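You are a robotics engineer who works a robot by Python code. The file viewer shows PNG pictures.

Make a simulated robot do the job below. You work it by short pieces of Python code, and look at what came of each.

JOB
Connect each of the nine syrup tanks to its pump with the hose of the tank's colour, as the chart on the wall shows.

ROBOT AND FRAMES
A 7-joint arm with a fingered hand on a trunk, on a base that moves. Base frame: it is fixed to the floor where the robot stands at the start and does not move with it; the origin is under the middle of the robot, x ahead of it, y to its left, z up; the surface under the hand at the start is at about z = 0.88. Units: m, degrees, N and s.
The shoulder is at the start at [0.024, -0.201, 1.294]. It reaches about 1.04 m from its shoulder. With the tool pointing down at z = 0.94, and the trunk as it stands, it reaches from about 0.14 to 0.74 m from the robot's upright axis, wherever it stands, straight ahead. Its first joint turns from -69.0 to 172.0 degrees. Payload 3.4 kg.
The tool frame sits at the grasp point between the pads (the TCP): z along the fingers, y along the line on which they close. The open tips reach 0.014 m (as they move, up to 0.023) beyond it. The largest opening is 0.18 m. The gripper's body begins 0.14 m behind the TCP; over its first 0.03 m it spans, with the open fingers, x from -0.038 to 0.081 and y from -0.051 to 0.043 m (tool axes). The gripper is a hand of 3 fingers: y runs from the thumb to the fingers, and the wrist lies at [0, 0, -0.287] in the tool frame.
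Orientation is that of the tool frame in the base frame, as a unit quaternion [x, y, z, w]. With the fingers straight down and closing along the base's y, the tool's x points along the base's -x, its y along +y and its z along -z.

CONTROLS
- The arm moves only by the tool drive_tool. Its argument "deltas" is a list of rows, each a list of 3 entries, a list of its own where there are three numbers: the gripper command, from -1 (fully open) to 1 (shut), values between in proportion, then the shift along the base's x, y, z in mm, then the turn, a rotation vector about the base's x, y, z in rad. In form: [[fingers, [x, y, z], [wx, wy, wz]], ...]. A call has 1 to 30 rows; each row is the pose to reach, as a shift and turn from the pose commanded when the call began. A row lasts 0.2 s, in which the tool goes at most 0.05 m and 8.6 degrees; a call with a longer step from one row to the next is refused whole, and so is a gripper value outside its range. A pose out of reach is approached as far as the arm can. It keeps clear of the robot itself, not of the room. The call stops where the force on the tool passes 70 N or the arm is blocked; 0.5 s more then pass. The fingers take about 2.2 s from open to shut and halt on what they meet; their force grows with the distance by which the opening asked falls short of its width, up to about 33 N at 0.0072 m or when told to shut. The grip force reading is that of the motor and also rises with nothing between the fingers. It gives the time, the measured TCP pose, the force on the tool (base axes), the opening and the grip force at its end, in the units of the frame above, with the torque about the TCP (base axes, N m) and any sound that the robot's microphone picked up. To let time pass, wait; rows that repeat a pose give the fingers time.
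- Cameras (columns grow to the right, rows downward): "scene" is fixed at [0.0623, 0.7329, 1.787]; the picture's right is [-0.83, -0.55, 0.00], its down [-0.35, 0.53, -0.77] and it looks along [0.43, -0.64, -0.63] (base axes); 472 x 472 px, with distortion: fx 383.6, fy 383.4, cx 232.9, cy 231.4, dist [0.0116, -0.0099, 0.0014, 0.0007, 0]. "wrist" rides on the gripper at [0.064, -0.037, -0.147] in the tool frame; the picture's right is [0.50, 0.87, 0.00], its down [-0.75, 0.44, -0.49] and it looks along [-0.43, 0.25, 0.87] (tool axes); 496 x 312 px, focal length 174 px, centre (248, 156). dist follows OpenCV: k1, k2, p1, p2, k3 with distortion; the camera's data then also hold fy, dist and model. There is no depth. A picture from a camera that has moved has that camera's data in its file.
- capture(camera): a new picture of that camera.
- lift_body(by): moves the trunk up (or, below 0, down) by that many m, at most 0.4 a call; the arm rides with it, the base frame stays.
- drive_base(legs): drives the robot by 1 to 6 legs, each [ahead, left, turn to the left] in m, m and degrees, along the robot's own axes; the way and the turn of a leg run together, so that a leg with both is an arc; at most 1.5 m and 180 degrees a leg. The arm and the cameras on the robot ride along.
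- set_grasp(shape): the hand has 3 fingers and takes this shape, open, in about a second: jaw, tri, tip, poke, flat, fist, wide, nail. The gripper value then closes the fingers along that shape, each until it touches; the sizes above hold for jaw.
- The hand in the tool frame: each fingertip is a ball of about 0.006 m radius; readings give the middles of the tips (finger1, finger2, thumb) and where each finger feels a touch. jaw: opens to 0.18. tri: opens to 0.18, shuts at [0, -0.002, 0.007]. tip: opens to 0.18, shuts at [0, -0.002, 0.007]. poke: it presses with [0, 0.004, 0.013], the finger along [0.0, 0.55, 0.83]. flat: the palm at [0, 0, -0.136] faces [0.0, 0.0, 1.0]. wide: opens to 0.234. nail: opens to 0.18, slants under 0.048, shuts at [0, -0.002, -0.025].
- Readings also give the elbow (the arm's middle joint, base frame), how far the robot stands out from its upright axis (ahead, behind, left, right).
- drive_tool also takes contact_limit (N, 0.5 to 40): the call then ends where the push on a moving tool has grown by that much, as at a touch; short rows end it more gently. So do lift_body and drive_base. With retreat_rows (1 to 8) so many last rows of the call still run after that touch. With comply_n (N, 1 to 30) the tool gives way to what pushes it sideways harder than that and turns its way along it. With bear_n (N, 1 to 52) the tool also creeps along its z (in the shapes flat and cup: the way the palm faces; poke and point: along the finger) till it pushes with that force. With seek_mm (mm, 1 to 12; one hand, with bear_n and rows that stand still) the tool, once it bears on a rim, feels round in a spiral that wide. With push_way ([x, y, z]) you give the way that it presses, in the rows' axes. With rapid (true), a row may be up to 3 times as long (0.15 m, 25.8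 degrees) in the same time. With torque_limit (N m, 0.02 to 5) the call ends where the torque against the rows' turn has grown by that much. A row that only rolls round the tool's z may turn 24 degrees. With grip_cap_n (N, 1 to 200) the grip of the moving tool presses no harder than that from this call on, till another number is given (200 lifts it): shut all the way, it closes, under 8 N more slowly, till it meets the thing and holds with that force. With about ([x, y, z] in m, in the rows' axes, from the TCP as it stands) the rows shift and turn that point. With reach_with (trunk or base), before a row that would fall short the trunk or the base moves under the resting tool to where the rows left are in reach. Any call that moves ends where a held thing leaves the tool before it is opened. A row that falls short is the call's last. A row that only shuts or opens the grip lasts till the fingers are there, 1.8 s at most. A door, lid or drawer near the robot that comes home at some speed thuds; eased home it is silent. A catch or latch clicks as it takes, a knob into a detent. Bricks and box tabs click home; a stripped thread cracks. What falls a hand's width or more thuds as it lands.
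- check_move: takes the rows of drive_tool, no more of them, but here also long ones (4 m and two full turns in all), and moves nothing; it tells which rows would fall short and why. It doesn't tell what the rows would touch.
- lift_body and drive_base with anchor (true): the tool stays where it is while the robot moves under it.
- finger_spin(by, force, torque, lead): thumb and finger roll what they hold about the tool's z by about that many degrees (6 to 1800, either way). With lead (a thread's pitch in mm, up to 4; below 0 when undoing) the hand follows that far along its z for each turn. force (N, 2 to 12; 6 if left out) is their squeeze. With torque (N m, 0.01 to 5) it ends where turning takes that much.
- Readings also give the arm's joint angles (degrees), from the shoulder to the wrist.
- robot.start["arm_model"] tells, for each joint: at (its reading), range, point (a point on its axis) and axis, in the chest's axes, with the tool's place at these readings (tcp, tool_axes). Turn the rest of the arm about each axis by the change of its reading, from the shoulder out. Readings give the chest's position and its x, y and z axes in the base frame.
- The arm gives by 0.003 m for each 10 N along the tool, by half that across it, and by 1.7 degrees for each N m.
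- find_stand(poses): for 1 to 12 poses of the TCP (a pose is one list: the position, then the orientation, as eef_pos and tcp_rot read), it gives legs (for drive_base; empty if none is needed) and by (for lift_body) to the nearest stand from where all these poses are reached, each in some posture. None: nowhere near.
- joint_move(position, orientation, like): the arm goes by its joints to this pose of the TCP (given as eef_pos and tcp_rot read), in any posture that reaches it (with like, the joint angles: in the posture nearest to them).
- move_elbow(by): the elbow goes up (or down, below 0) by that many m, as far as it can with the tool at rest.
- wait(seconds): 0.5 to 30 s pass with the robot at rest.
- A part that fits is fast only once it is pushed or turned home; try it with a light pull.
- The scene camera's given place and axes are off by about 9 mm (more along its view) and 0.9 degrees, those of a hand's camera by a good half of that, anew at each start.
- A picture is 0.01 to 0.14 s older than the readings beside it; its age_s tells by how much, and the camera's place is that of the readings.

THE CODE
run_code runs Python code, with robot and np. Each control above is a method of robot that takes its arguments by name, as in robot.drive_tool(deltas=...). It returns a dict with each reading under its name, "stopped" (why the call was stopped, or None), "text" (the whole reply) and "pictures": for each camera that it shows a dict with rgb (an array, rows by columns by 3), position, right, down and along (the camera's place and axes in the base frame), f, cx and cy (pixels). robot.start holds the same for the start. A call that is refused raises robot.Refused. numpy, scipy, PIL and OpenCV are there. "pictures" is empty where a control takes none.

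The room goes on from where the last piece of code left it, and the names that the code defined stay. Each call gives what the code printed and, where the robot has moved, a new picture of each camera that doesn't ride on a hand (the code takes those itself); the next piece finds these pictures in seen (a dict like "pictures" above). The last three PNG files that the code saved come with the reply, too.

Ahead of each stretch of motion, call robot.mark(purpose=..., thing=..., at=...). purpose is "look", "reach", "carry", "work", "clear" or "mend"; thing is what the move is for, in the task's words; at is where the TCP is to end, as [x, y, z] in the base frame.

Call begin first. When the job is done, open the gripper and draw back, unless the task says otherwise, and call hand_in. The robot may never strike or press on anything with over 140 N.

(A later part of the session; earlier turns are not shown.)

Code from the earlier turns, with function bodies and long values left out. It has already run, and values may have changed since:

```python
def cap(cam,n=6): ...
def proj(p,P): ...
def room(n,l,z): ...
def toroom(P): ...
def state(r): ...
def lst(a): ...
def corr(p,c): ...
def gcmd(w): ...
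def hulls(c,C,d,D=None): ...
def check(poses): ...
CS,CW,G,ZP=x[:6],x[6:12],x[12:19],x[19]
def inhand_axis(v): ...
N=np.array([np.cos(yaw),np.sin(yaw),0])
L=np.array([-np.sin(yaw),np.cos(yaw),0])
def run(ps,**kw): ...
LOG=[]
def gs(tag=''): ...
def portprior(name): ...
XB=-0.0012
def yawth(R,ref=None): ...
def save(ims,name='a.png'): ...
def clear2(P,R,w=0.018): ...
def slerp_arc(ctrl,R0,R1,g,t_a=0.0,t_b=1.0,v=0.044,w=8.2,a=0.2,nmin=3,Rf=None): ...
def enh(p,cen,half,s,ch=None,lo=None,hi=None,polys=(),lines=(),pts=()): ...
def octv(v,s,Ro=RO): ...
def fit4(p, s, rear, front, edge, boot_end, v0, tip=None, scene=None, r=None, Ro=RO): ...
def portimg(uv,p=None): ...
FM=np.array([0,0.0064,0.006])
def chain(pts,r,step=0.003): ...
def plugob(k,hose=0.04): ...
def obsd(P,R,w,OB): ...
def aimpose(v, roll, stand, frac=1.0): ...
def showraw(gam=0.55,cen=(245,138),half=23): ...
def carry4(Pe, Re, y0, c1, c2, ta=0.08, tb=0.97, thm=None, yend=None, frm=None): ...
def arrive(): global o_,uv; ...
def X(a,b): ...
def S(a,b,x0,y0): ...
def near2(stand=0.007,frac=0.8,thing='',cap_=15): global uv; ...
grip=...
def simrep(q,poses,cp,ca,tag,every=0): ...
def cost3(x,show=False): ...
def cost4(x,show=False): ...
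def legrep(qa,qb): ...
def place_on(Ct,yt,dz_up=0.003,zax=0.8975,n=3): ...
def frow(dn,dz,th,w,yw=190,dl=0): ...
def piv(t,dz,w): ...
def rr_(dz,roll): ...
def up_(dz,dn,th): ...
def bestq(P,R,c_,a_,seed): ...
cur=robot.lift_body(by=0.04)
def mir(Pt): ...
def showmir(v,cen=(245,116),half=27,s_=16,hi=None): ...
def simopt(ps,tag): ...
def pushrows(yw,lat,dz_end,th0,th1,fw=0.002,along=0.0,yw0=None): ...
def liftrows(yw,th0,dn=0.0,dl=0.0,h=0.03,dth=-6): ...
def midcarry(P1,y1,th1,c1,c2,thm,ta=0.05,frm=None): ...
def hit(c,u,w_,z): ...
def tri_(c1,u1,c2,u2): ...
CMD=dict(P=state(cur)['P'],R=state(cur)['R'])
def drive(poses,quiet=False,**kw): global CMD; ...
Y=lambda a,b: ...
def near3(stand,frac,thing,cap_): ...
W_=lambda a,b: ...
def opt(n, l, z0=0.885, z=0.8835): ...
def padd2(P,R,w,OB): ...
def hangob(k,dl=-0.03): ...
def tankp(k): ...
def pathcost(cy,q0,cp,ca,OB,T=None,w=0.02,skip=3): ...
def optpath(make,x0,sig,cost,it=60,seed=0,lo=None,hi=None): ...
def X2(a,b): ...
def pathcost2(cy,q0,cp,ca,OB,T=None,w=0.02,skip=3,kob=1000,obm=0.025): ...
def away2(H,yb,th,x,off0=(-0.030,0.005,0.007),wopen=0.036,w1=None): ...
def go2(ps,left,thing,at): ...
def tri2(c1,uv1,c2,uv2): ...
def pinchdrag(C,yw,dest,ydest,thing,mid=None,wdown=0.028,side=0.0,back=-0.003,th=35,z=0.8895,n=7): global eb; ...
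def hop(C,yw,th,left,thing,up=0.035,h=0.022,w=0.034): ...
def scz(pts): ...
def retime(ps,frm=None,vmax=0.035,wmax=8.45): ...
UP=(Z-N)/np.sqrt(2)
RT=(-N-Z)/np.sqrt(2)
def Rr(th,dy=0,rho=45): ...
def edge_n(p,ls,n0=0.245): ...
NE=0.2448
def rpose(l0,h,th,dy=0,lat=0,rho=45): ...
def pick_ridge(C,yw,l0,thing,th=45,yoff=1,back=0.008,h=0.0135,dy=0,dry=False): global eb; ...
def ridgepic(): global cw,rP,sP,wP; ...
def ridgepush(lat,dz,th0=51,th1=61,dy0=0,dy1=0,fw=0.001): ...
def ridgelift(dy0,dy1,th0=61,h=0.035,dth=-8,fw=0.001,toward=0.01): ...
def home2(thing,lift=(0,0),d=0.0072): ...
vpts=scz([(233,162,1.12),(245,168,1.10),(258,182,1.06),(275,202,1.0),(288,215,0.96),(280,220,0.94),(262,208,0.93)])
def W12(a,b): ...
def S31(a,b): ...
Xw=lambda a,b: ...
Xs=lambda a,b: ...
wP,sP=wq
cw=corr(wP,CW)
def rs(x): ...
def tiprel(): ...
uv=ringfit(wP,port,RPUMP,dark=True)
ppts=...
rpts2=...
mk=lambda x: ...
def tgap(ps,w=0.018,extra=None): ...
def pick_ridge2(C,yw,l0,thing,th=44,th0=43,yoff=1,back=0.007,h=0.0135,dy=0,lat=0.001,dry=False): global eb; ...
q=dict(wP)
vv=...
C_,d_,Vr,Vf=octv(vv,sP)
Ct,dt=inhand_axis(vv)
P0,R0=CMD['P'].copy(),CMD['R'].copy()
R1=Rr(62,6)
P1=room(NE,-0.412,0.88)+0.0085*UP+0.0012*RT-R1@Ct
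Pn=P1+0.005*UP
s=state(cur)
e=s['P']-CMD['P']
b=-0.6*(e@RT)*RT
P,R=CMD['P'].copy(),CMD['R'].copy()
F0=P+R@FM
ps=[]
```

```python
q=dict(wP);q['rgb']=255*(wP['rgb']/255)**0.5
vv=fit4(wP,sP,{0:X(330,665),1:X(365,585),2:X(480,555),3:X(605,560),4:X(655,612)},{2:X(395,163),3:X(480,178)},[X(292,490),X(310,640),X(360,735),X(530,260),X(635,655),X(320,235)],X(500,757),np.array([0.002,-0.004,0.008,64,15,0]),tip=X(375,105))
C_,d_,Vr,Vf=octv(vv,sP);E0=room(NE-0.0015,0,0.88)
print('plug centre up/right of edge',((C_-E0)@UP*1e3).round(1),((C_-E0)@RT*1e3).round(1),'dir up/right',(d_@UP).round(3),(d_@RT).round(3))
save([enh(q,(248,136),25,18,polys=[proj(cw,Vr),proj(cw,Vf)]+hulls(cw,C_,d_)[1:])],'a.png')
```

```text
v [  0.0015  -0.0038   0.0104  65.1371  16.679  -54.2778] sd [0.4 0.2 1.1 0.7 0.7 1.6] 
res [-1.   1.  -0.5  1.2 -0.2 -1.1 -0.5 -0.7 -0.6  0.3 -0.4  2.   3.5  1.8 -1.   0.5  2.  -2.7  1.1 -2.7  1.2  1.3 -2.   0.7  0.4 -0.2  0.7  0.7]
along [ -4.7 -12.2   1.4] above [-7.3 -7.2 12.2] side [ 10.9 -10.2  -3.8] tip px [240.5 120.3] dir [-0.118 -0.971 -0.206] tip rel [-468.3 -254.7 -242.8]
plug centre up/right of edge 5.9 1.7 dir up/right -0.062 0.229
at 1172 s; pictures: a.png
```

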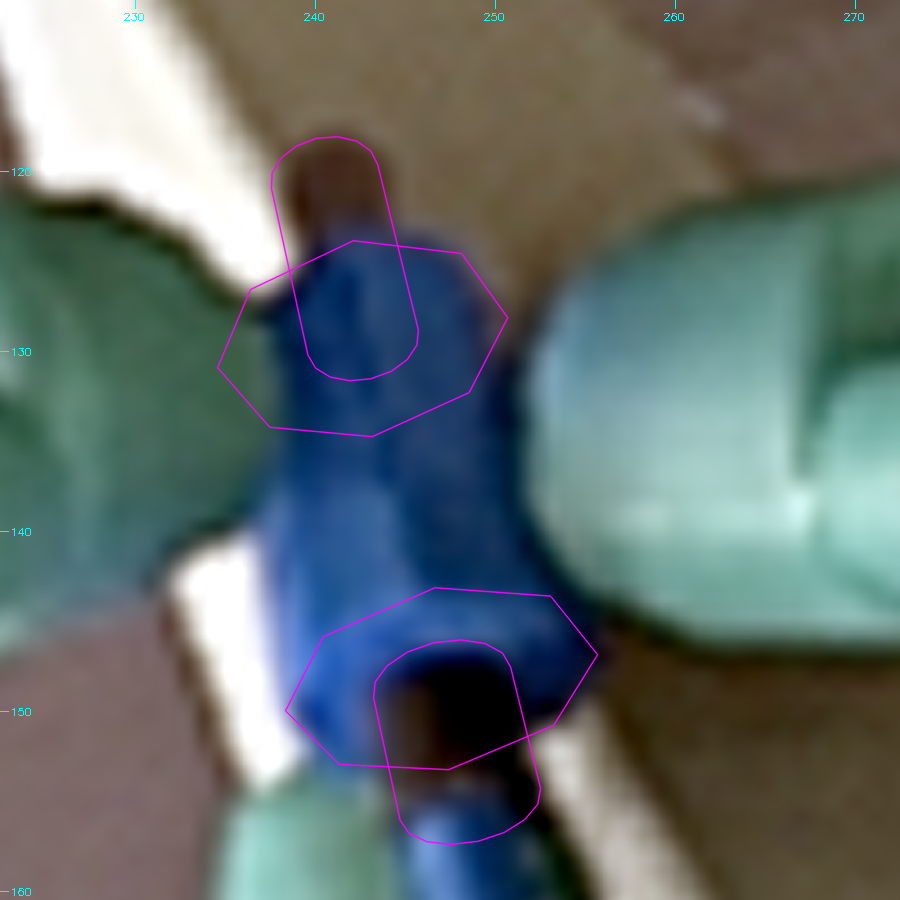

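```python
P,R=CMD['P'].copy(),CMD['R'].copy();F0=P+R@FM;ps=[];g=gcmd(0.005)
for u,o,th,dy in[(0,0.0003,61,3),(0.0005,0.0006,61,1),(0.002,0.001,61,-1),(0.006,0.001,60,-3),(0.016,-0.002,57,-4),(0.026,-0.008,54.5,-5),(0.030,-0.011,53.5,-5)]:
    R2=Rr(th,dy);ps.append((F0+u*UP+o*RT-R2@FM,R2,g))
print(check(ps).split('\nfingertips')[0][:200],tgap(ps))
robot.mark(purpose='carry',thing='blue hose plug',at=lst(ps[-1][0]))
r=drive(ps,grip_cap_n=8);gs('lifted');ridgepic()
```

```text
every row is in reach [ 0.5  0.7  1.4  4.2 11.  17.4 20.9]
t=1174.4 room [ 0.2261 -0.4071  0.9144] err [ 0.6 -0.7 -0.2] F [0.2 0.7 0.3] w 0.0191 gf 8.7 q [   2   85 -109  120   -9  -99   66] elb [ 0.21 -0.33  1.36]  
      touch [[0.0097, 0.0039, 0.0066], [-0.0059, 0.0043, 0.0042], [0.0015, -0.0099, 0.0071]] tips [[0.0118, 0.006, 0.0066], [-0.01, 0.005, 0.0058], [-0.0001, -0.0133, 0.0063]]
   lifted F y 5.5 halfx 10.9  T y -13.3  dy 18.8 dz 0.1 gf 8.7 touch [True, True, True]  W [0.8998 0.9161 0.9186]
tips: along l [-0.4078 -0.4098 -0.42  ] up [28.8 30.1 44.6] right [  0.8 -20.9 -10. ]
at 1175 s; pictures: scene, a.png
```

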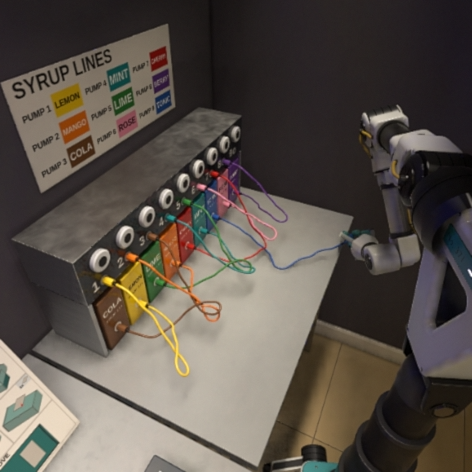

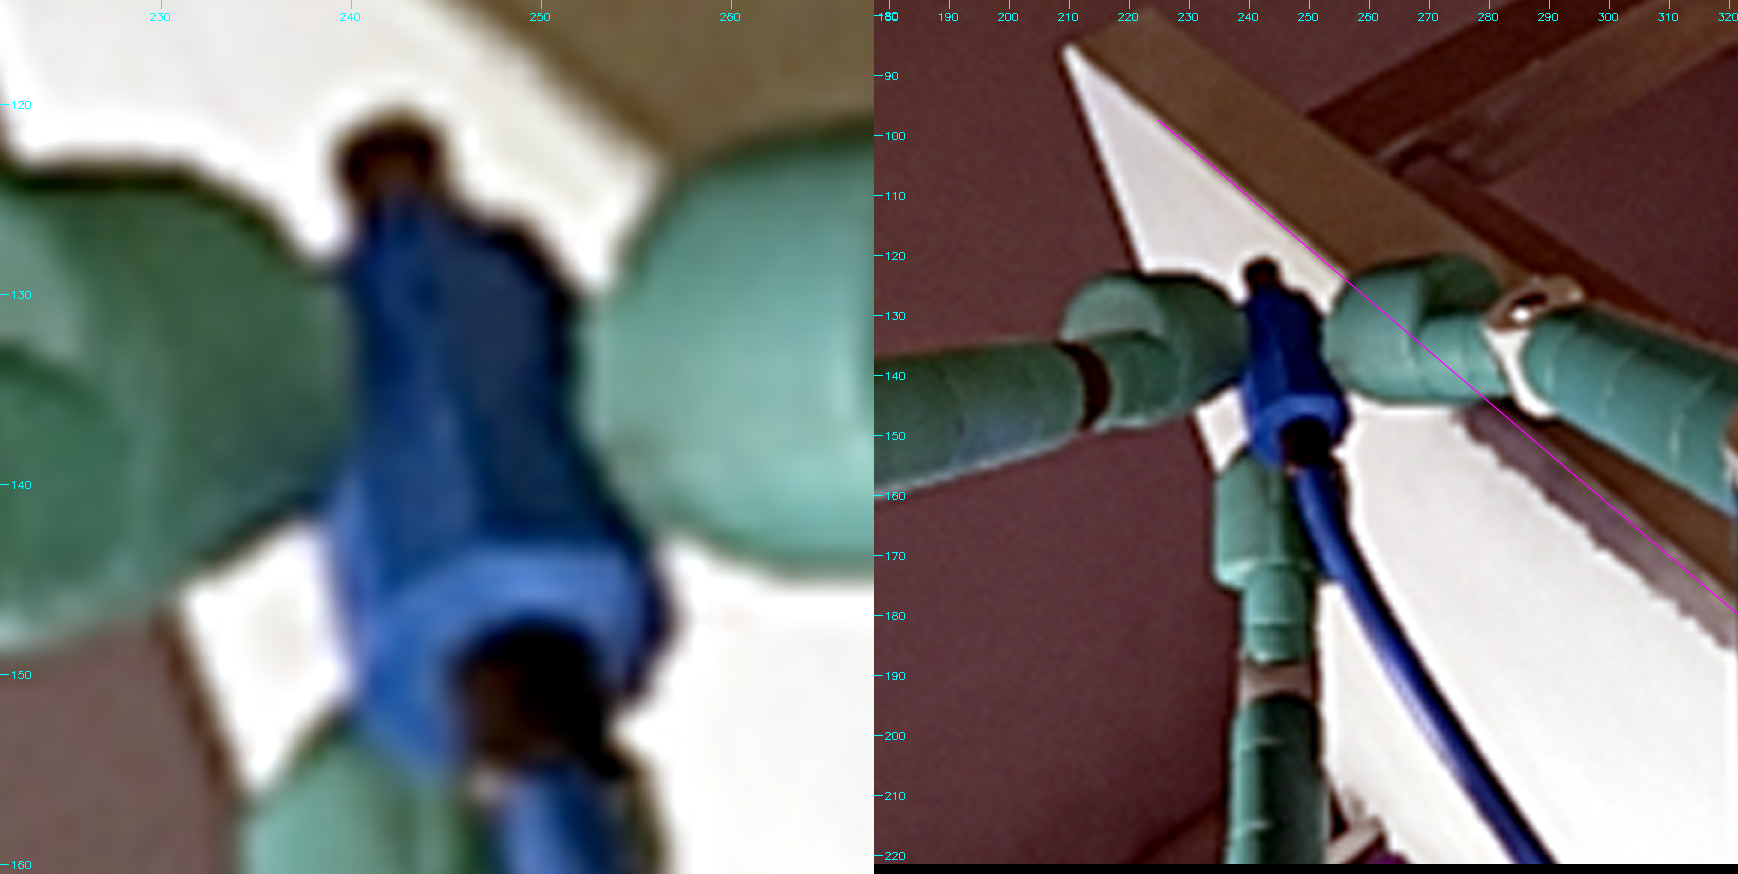

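```python
q=dict(wP);q['rgb']=255*(wP['rgb']/255)**0.5
vv=fit4(wP,sP,{0:X(355,700),1:X(385,600),2:X(490,548),3:X(620,545),4:X(675,612)},{2:X(432,205),3:X(525,228)},[X(320,520),X(340,660),X(395,765),X(575,295),X(655,690),X(345,260)],X(540,757),vv,tip=X(392,152))
C_,d_,Vr,Vf=octv(vv,sP);Ct,dt=inhand_axis(vv);up=np.cross([1,0,0],dt);up*=-np.sign(up[1])/np.linalg.norm(up);sd_=np.cross(dt,up)
T=np.array(cur['fingertips'])+[XB,0,0]-Ct;print('angles',np.degrees(np.arctan2(T@sd_,T@up)).round(),'radius',(np.hypot(T@sd_,T@up)*1e3).round(1))
save([enh(q,(248,136),25,18,polys=[proj(cw,Vr),proj(cw,Vf)]+hulls(cw,C_,d_)[1:])],'a.png')
```

```text
v [  0.0011  -0.0018   0.0102  68.8042  12.8931 -57.6931] sd [0.5 0.3 1.2 0.7 0.7 1.5] 
res [-0.8 -1.1 -0.2  0.3  0.9 -0.2  0.3  1.2  0.3  1.4 -2.   0.6  0.9 -0.7 -0.7  0.2  2.5 -1.   1.2 -1.5  0.2  1.7  0.4  1.7  0.1 -0.2  0.5  0.9]
along [-3.9 -9.2 -0.1] above [-5.9 -4.7 12.2] side [ 10.7 -10.5  -2.4] tip px [242.3 123.1] dir [-0.04  -0.917 -0.396] tip rel [-476.  -252.8 -220.6]
angles [ 119. -114.  -11.] radius [12.2 11.5 12.4]
at 1175 s; pictures: a.png
```

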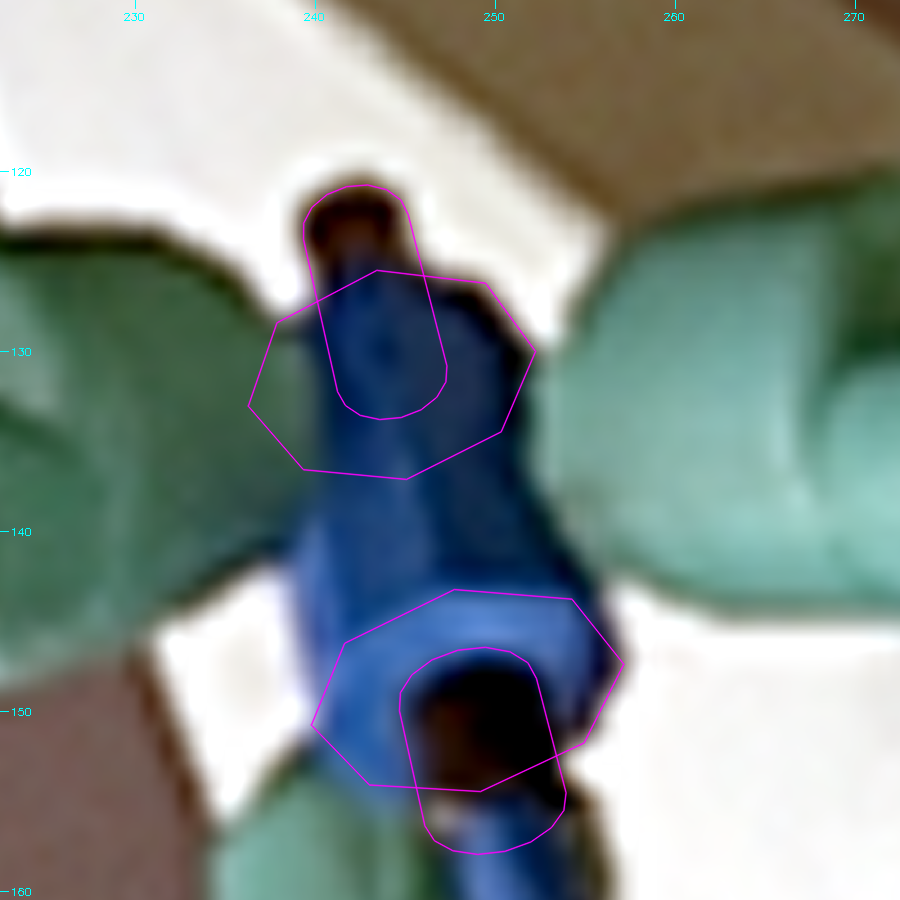

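```python
v=vv.copy();port=portprior(9)+room(0,-0.002,-0.0005);print(toroom(port))
o_=np.array([-0.4,0.2]);cs=corr(cap('scene',1),CS)
vpts2=scz([(232,163,1.118),(243,170,1.095),(260,186,1.05),(275,204,0.995),(287,216,0.96),(280,222,0.945),(262,209,0.935),(245,194,0.94)]);print(toroom(np.array(vpts2)).round(3))
OBh=np.vstack([plugob(k,0.02) for k in(6,7,8)]+[chain(list(p),0.005,0.012) for p in(rpts2,vpts,vpts2,ppts)])
va=v.copy();va[3]=77;va[4]=7;s=state(cur)
for roll in(0,20,35,50):
    Pe,Re=aimpose(va,roll,0.019);print(roll,round(obsd(Pe,Re,0.02,OBh),4),round(obsd(Pe+0.03*N,Re,0.036,OBh),4),np.round(yawth(Re,370)),clear2(Pe+0.03*N,Re).round(3))
Pe,Re=aimpose(va,35,0.019);y0=yawth(CMD['R'],280)[0];print(y0)
mk=lambda x:carry4(Pe,Re,y0,room(*x[:3]),room(*x[3:6]),ta=x[6],tb=x[7],thm=x[8])
cy,xx=optpath(mk,[0.08,0.0,0.08,-0.14,-0.02,0.0,0.05,0.85,62],[0.03,0.03,0.03,0.03,0.03,0.03,0.04,0.05,8],lambda p:pathcost2(p,s['q'],s['cp'],s['ca'],OBh,tankp(7),obm=0.045,kob=600),it=60,lo=[0.02,-0.1,0.03,-0.25,-0.12,-0.04,0.0,0.6,30],hi=[0.18,0.1,0.25,-0.05,0.12,0.12,0.3,0.98,80])
cy=retime(cy);print(len(cy));print(check(cy[:30]).split('\nfingertips')[0][:300])
for P,R,g in cy[::2]: print(toroom(P).round(3),np.round(yawth(R,300)),round(obsd(P,R,0.02,OBh),3))
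print(tgap(cy[:8]))
qq=simrep(s['q'],cy+[(Pe+0.015*N,Re,grip),(Pe+0.04*N,Re,grip)],s['cp'],s['ca'],'carry',every=3)
```

```text
[ 0.701  -0.4564  1.1208]
[[ 0.671 -0.371  1.118]
 [ 0.633 -0.38   1.095]
 [ 0.564 -0.375  1.05 ]
 [ 0.501 -0.37   0.995]
 [ 0.452 -0.366  0.96 ]
 [ 0.468 -0.341  0.945]
 [ 0.56  -0.399  0.935]
 [ 0.655 -0.456  0.94 ]]
0 0.0247 0.0141 [376.  77.] [0.01  0.004 0.218 0.092]
20 0.0258 0.0171 [376.  80.] [0.01  0.007 0.198 0.072]
35 0.0315 0.0233 [377.  83.] [0.01  0.012 0.186 0.066]
50 0.0396 0.0325 [380.  87.] [0.009 0.019 0.176 0.067]
271.69771222051503
[0.147, 0.021, 0.132, -0.246, -0.119, 0.01, 0.02, 0.98, 65.54] 15.21 {'n': 20, 'err': np.float64(0.0), 'mg': 15, 'cl': array([0.1  , 0.086, 0.055, 0.06 ]), 'ob': np.float64(0.032), 'ez': np.float64(1.37), 'ln': np.float64(0.51), 'dT': np.float64(0.491), 'q': array([  1.,  95., -77.,  50., -98., -69.,  81.]), 'iob': 19}
20
every row is in reach
[ 0.232 -0.406  0.92 ] [272.  62.] 0.175
[ 0.264 -0.406  0.951] [283.  65.] 0.143
[ 0.305 -0.416  0.991] [297.  68.] 0.112
[ 0.343 -0.435  1.027] [308.  69.] 0.099
[ 0.38  -0.458  1.058] [319.  67.] 0.101
[ 0.424 -0.48   1.086] [331.  67.] 0.111
[ 0.476 -0.494  1.106] [344.  71.] 0.11
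[ 0.537 -0.493  1.118] [358.  76.] 0.092
[ 0.6   -0.476  1.122] [371.  81.] 0.061
[ 0.64  -0.46   1.121] [377.  83.] 0.035
[ 20.9  26.   37.3  57.8  78.5  99.  119.1 138.5]
carry end [  -0.   91.  -65.   43. -109.  -63.   86.] elb [ 0.23 -0.33  1.4 ] minmarg 15 maxerr 0.000 minelbz 1.37 maxstep 10
[[  -1.   86. -105.  120.   -9.  -97.   64.]
 [  -4.   92.  -97.  124.  -10. -100.   42.]
 [  -7.  102.  -93.  124.  -17.  -93.   20.]
 [ -11.  114.  -91.  119.  -29.  -75.    9.]
 [  -9.  113.  -94.   97.  -56.  -71.   38.]
 [  -7.  105.  -87.   69.  -78.  -72.   64.]
 [  -5.   95.  -74.   50.  -96.  -70.   81.]
 [  -0.   91.  -65.   43. -109.  -63.   86.]]
at 1180 s; pictures: scene
```

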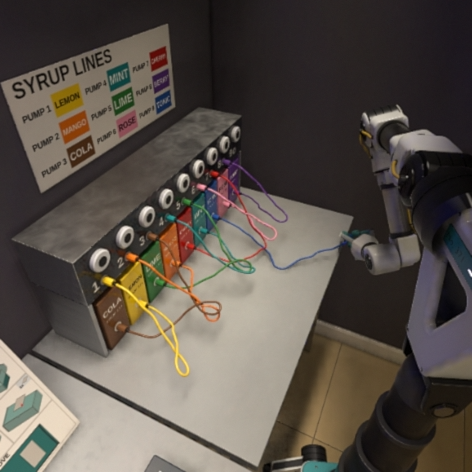

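```python
cy=mk(np.array([0.12,0.0,0.11,-0.18,-0.035,0.0,0.03,0.88,66]));print(pathcost2(cy,s['q'],s['cp'],s['ca'],OBh,tankp(7)))
cy=retime(cy);ob=[round(obsd(P,R,0.02,OBh)*1e3) for P,R,g in cy];print(ob);t=check(cy[:30]);print(len(cy),t.split('\nfingertips')[0][:300])
cl=np.array([clear2(P,R) for P,R,g in cy]);print(cl[:,3].round(3).min(),tgap(cy[:6]))
qq=simrep(s['q'],cy,s['cp'],s['ca'],'carry')
if 'every row' in t and min(ob)>28 and cl[:,3].min()>0.055:
    robot.mark(purpose='carry',thing='blue hose plug to pump 9',at=lst(Pe))
    r=run(cy,grip_cap_n=7.5);gs('arrived');arrive()
```

```text
(np.float64(11.154897307919391), {'n': 22, 'err': np.float64(0.0), 'mg': 15, 'cl': array([0.078, 0.064, 0.041, 0.06 ]), 'ob': np.float64(0.032), 'ez': np.float64(1.37), 'ln': np.float64(0.48), 'dT': np.float64(0.493), 'q': array([  1.,  95., -77.,  50., -98., -69.,  81.]), 'iob': 21})
[175, 163, 147, 130, 114, 101, 91, 85, 82, 82, 84, 84, 81, 77, 71, 64, 54, 42, 34, 32]
20 every row is in reach
0.06 [21.  25.5 33.5 49.5 67.3 85.5]
carry end [ -3.  95. -74.  50. -98. -69.  81.] elb [ 0.23 -0.33  1.42] minmarg 15 maxerr 0.000 minelbz 1.37 maxstep 12
t=1187.3 room [ 0.6443 -0.4565  1.1198] err [-1.3  0.3 -1.4] F [0.1 0.5 0.3] w 0.0209 gf 6.8 q [  9  97 -85  55 -98 -68  78] elb [ 0.22 -0.33  1.44]  
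      touch [[0.0077, 0.0043, 0.0049], [-0.0062, 0.0057, 0.0051], [0.0014, -0.01, 0.007]] tips [[0.0118, 0.006, 0.0066], [-0.01, 0.0075, 0.0057], [-0.0001, -0.0133, 0.0063]]
   arrived F y 6.8 halfx 10.9  T y -13.3  dy 20.0 dz 0.1 gf 6.8 touch [True, True, True]  W [1.1074 1.1188 1.1299]
ring px [241.24 116.5 ] shift [ 0.63 -0.25] n 66 rms 0.36
wrist x0,y0 222 115 s19 | scene x0,y0 226 138 s36 offset 874
at 1188 s; pictures: scene, p.png, a.png, b.png
```

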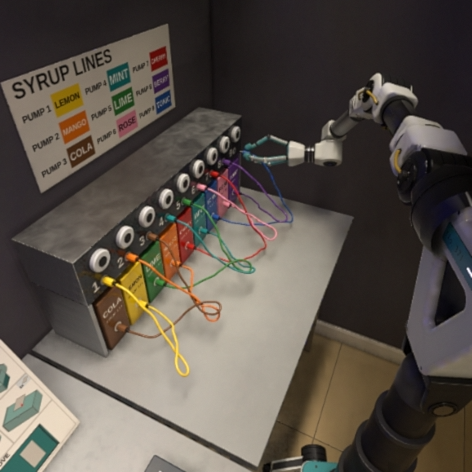

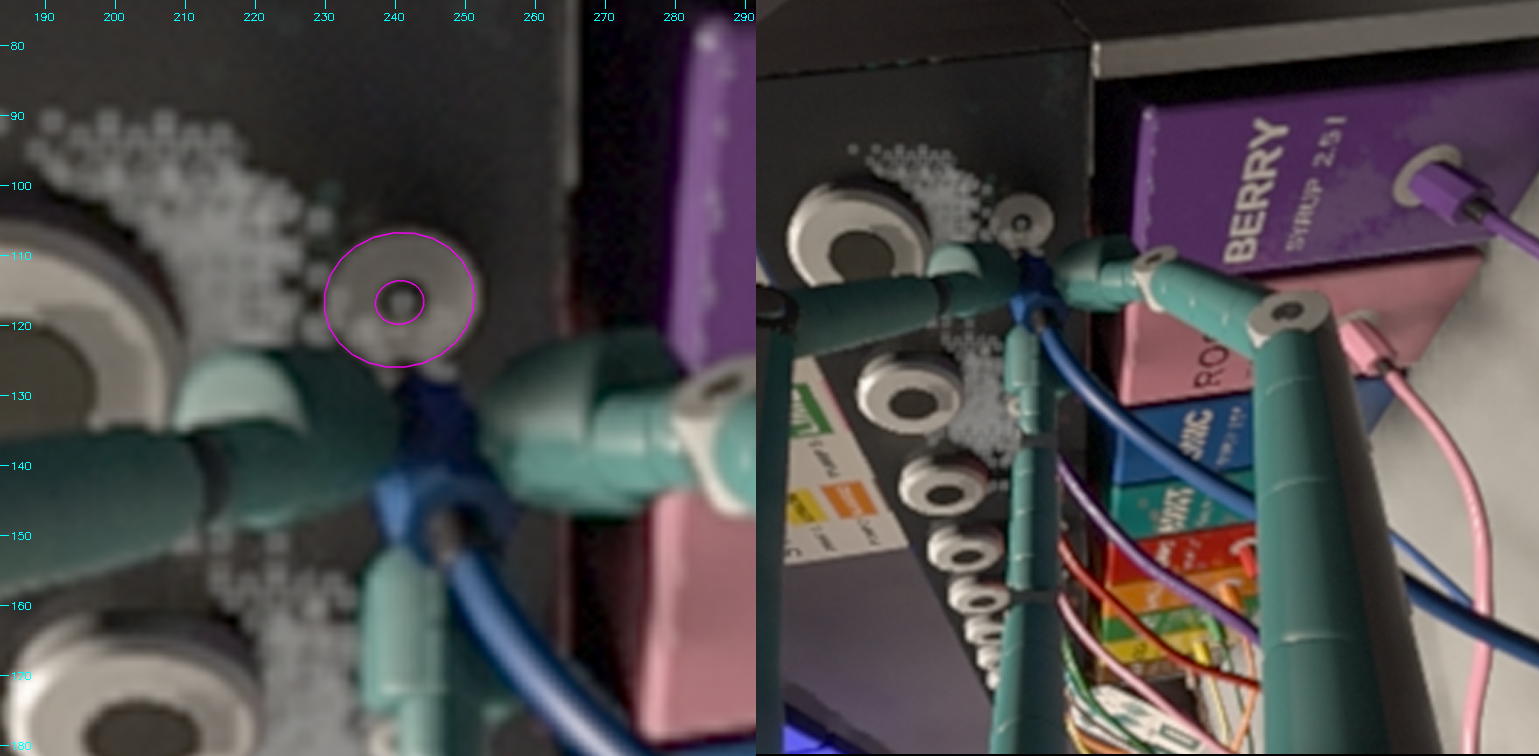

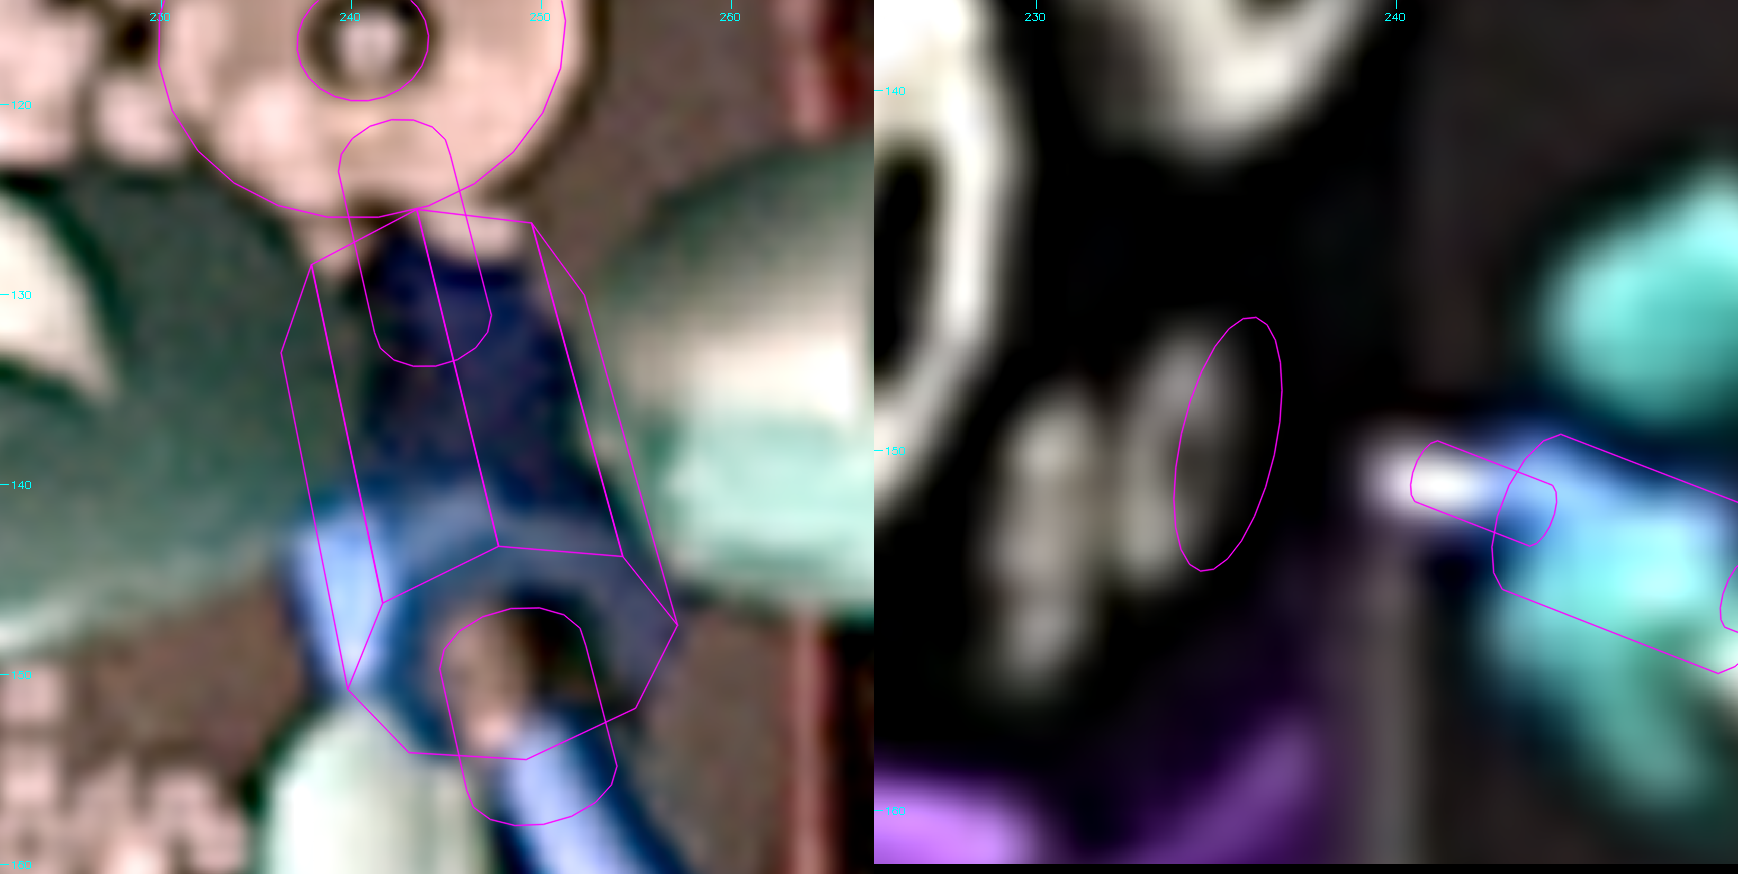

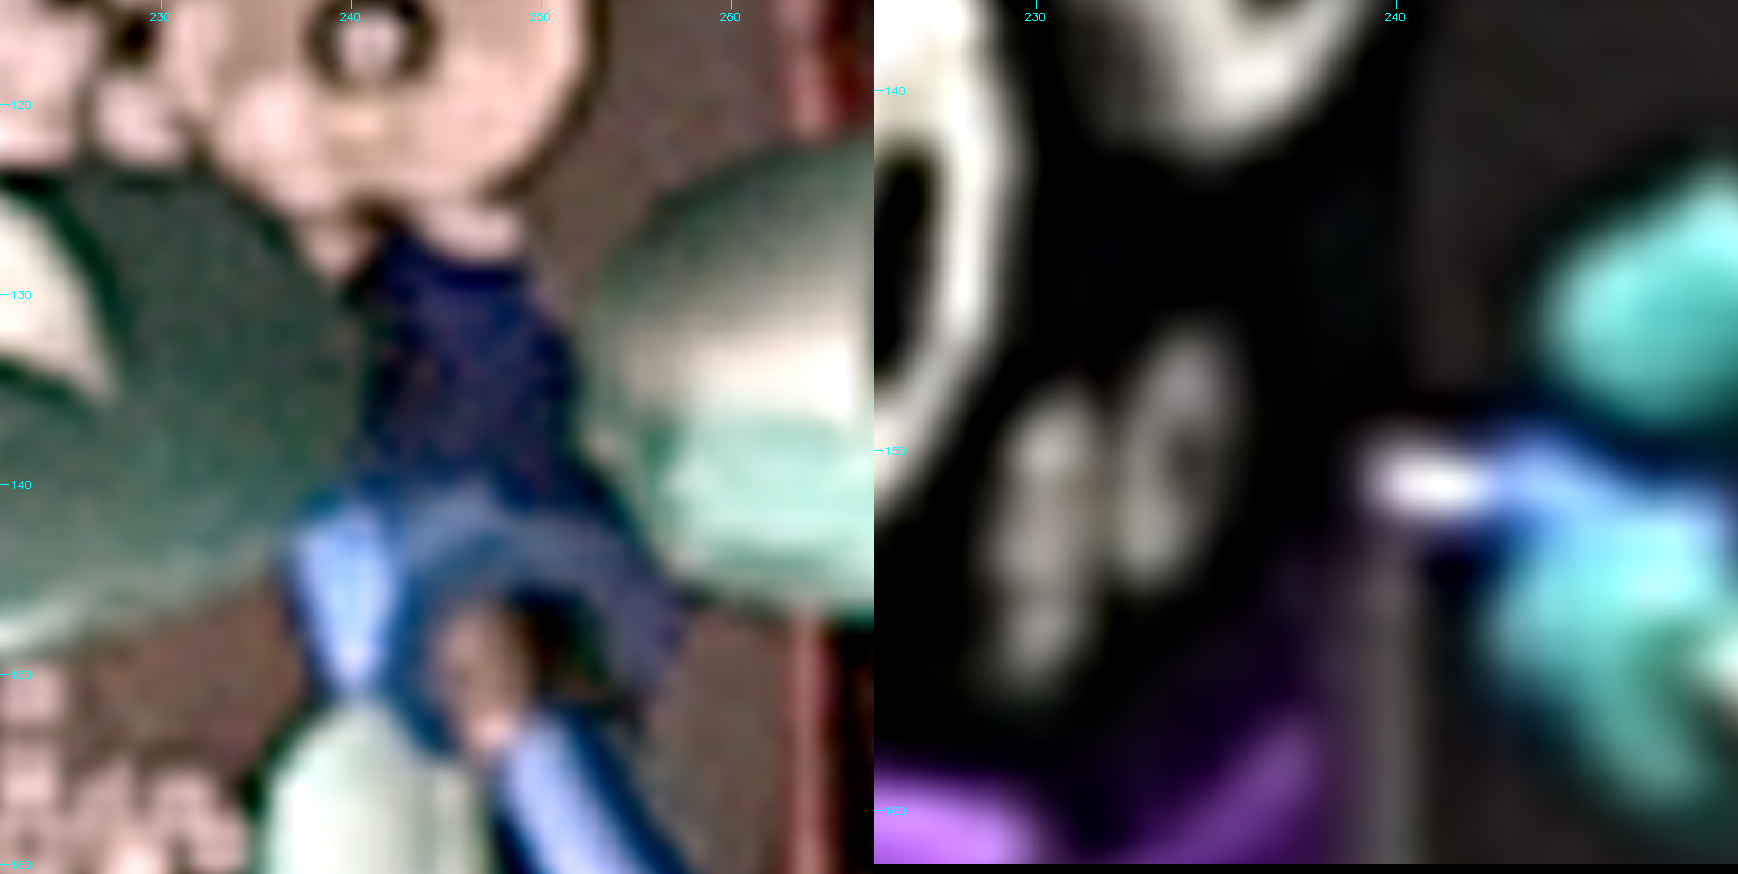

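```python
port=portimg(uv);print(toroom(port).round(4))
o_=np.array(S(1183,460,226,138))-proj(cs,port)[0];print(o_)
v=fit4(wP,sP,{0:X(358,690),1:X(392,572),2:X(492,505),3:X(612,520),4:X(685,620)},{2:X(397,225),3:X(520,262)},[X(288,550),X(315,660),X(415,750),X(545,310),X(650,700)],X(545,735),v,scene=lambda C,d:list((proj(cs,C+0.0195*d)[0]+o_-S(1435,485,226,138))/0.5))
showraw()
```

```text
[ 0.701  -0.4566  1.12  ]
[-1.1105  0.2024]
v [  0.0008  -0.0024   0.0081  72.4379   3.5722 -58.2397] sd [0.4 0.3 1.1 1.  0.9 1.6] 
res [-1.8 -1.2 -1.4  0.2  0.5  0.5  1.   0.7 -1.  -0.9  0.1  1.6 -1.1 -0.8  2.1  2.6 -1.2  0.   1.5  0.   1.   0.3  0.9 -0.8 -1.   0.1  1.2]
along [-3.3 -6.   1.5] above [-7.5 -8.7 11. ] side [ 10.  -11.7  -2.2] tip px [240.8 127. ] dir [ 0.996 -0.003  0.094] tip rel [-22.5   0.2   2.7]
wrist x0,y0 222 115 s19 | scene x0,y0 226 138 s36 offset 874
at 1188 s; pictures: a.png, b.png
```

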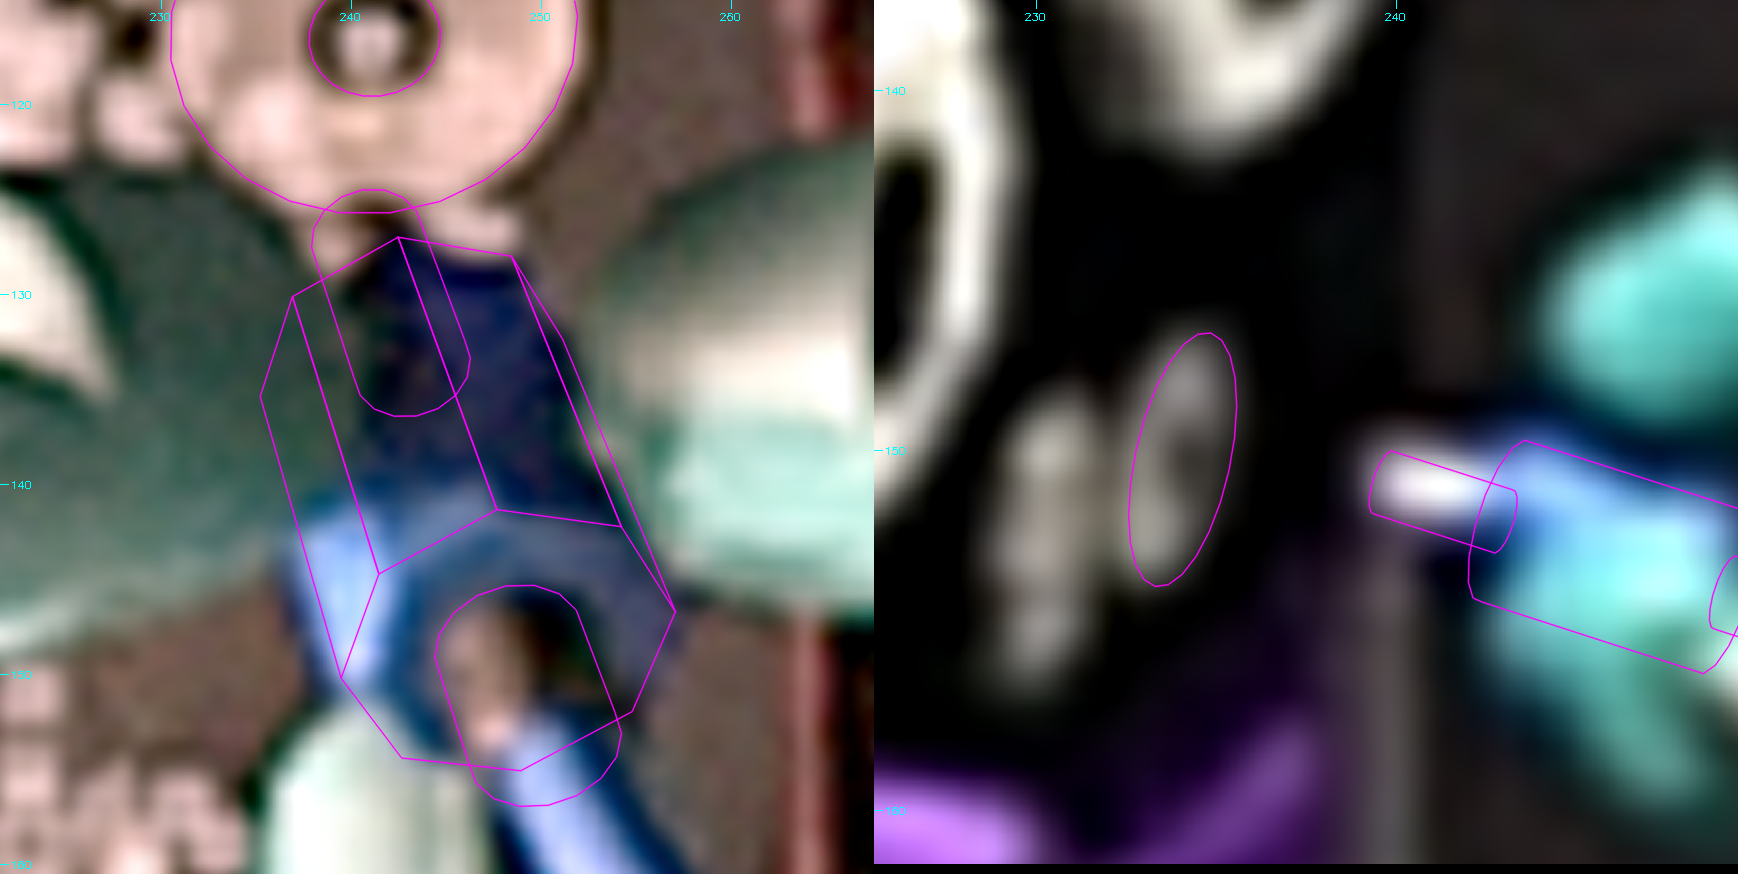

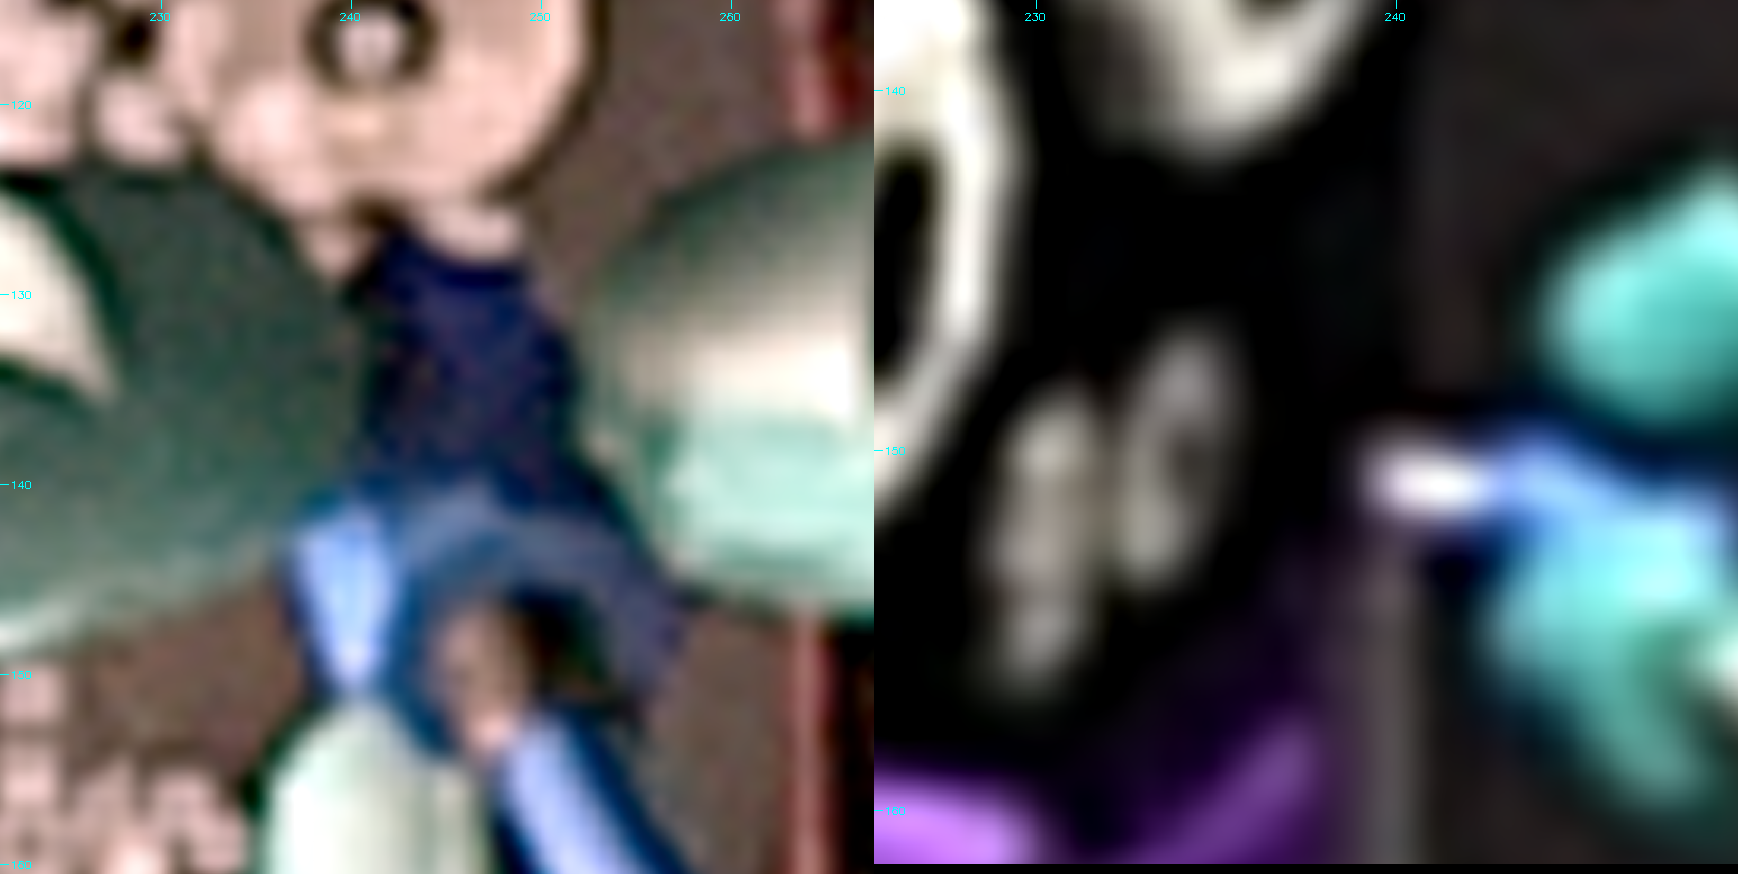

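```python
near2(0.008,0.7,'blue hose plug into pump 9',cap_=11)
```

```text
t=1189.2 room [ 0.6592 -0.4575  1.1199] err [-0.8 -0.4 -0.9] F [-0.  -0.1 -0.2] w 0.02 gf 11.1 q [  10   98  -81   54 -104  -63   83] elb [ 0.22 -0.33  1.44]  
      touch [[0.0084, 0.0035, 0.0046], [-0.0059, 0.0047, 0.0054], [0.0011, -0.0107, 0.0065]] tips [[0.0123, 0.0053, 0.0054], [-0.0087, 0.0063, 0.0046], [-0.0001, -0.0131, 0.0063]]
   near F y 5.8 halfx 10.5  T y -13.1  dy 18.9 dz 1.3 gf 11.1 touch [True, True, True]  W [1.1076 1.1191 1.1293]
ring px [240.11 124.34] shift [-0.89  0.86] n 12 rms 0.21
wrist x0,y0 222 115 s19 | scene x0,y0 226 138 s36 offset 874
at 1190 s; pictures: scene, p.png, a.png, b.png
```

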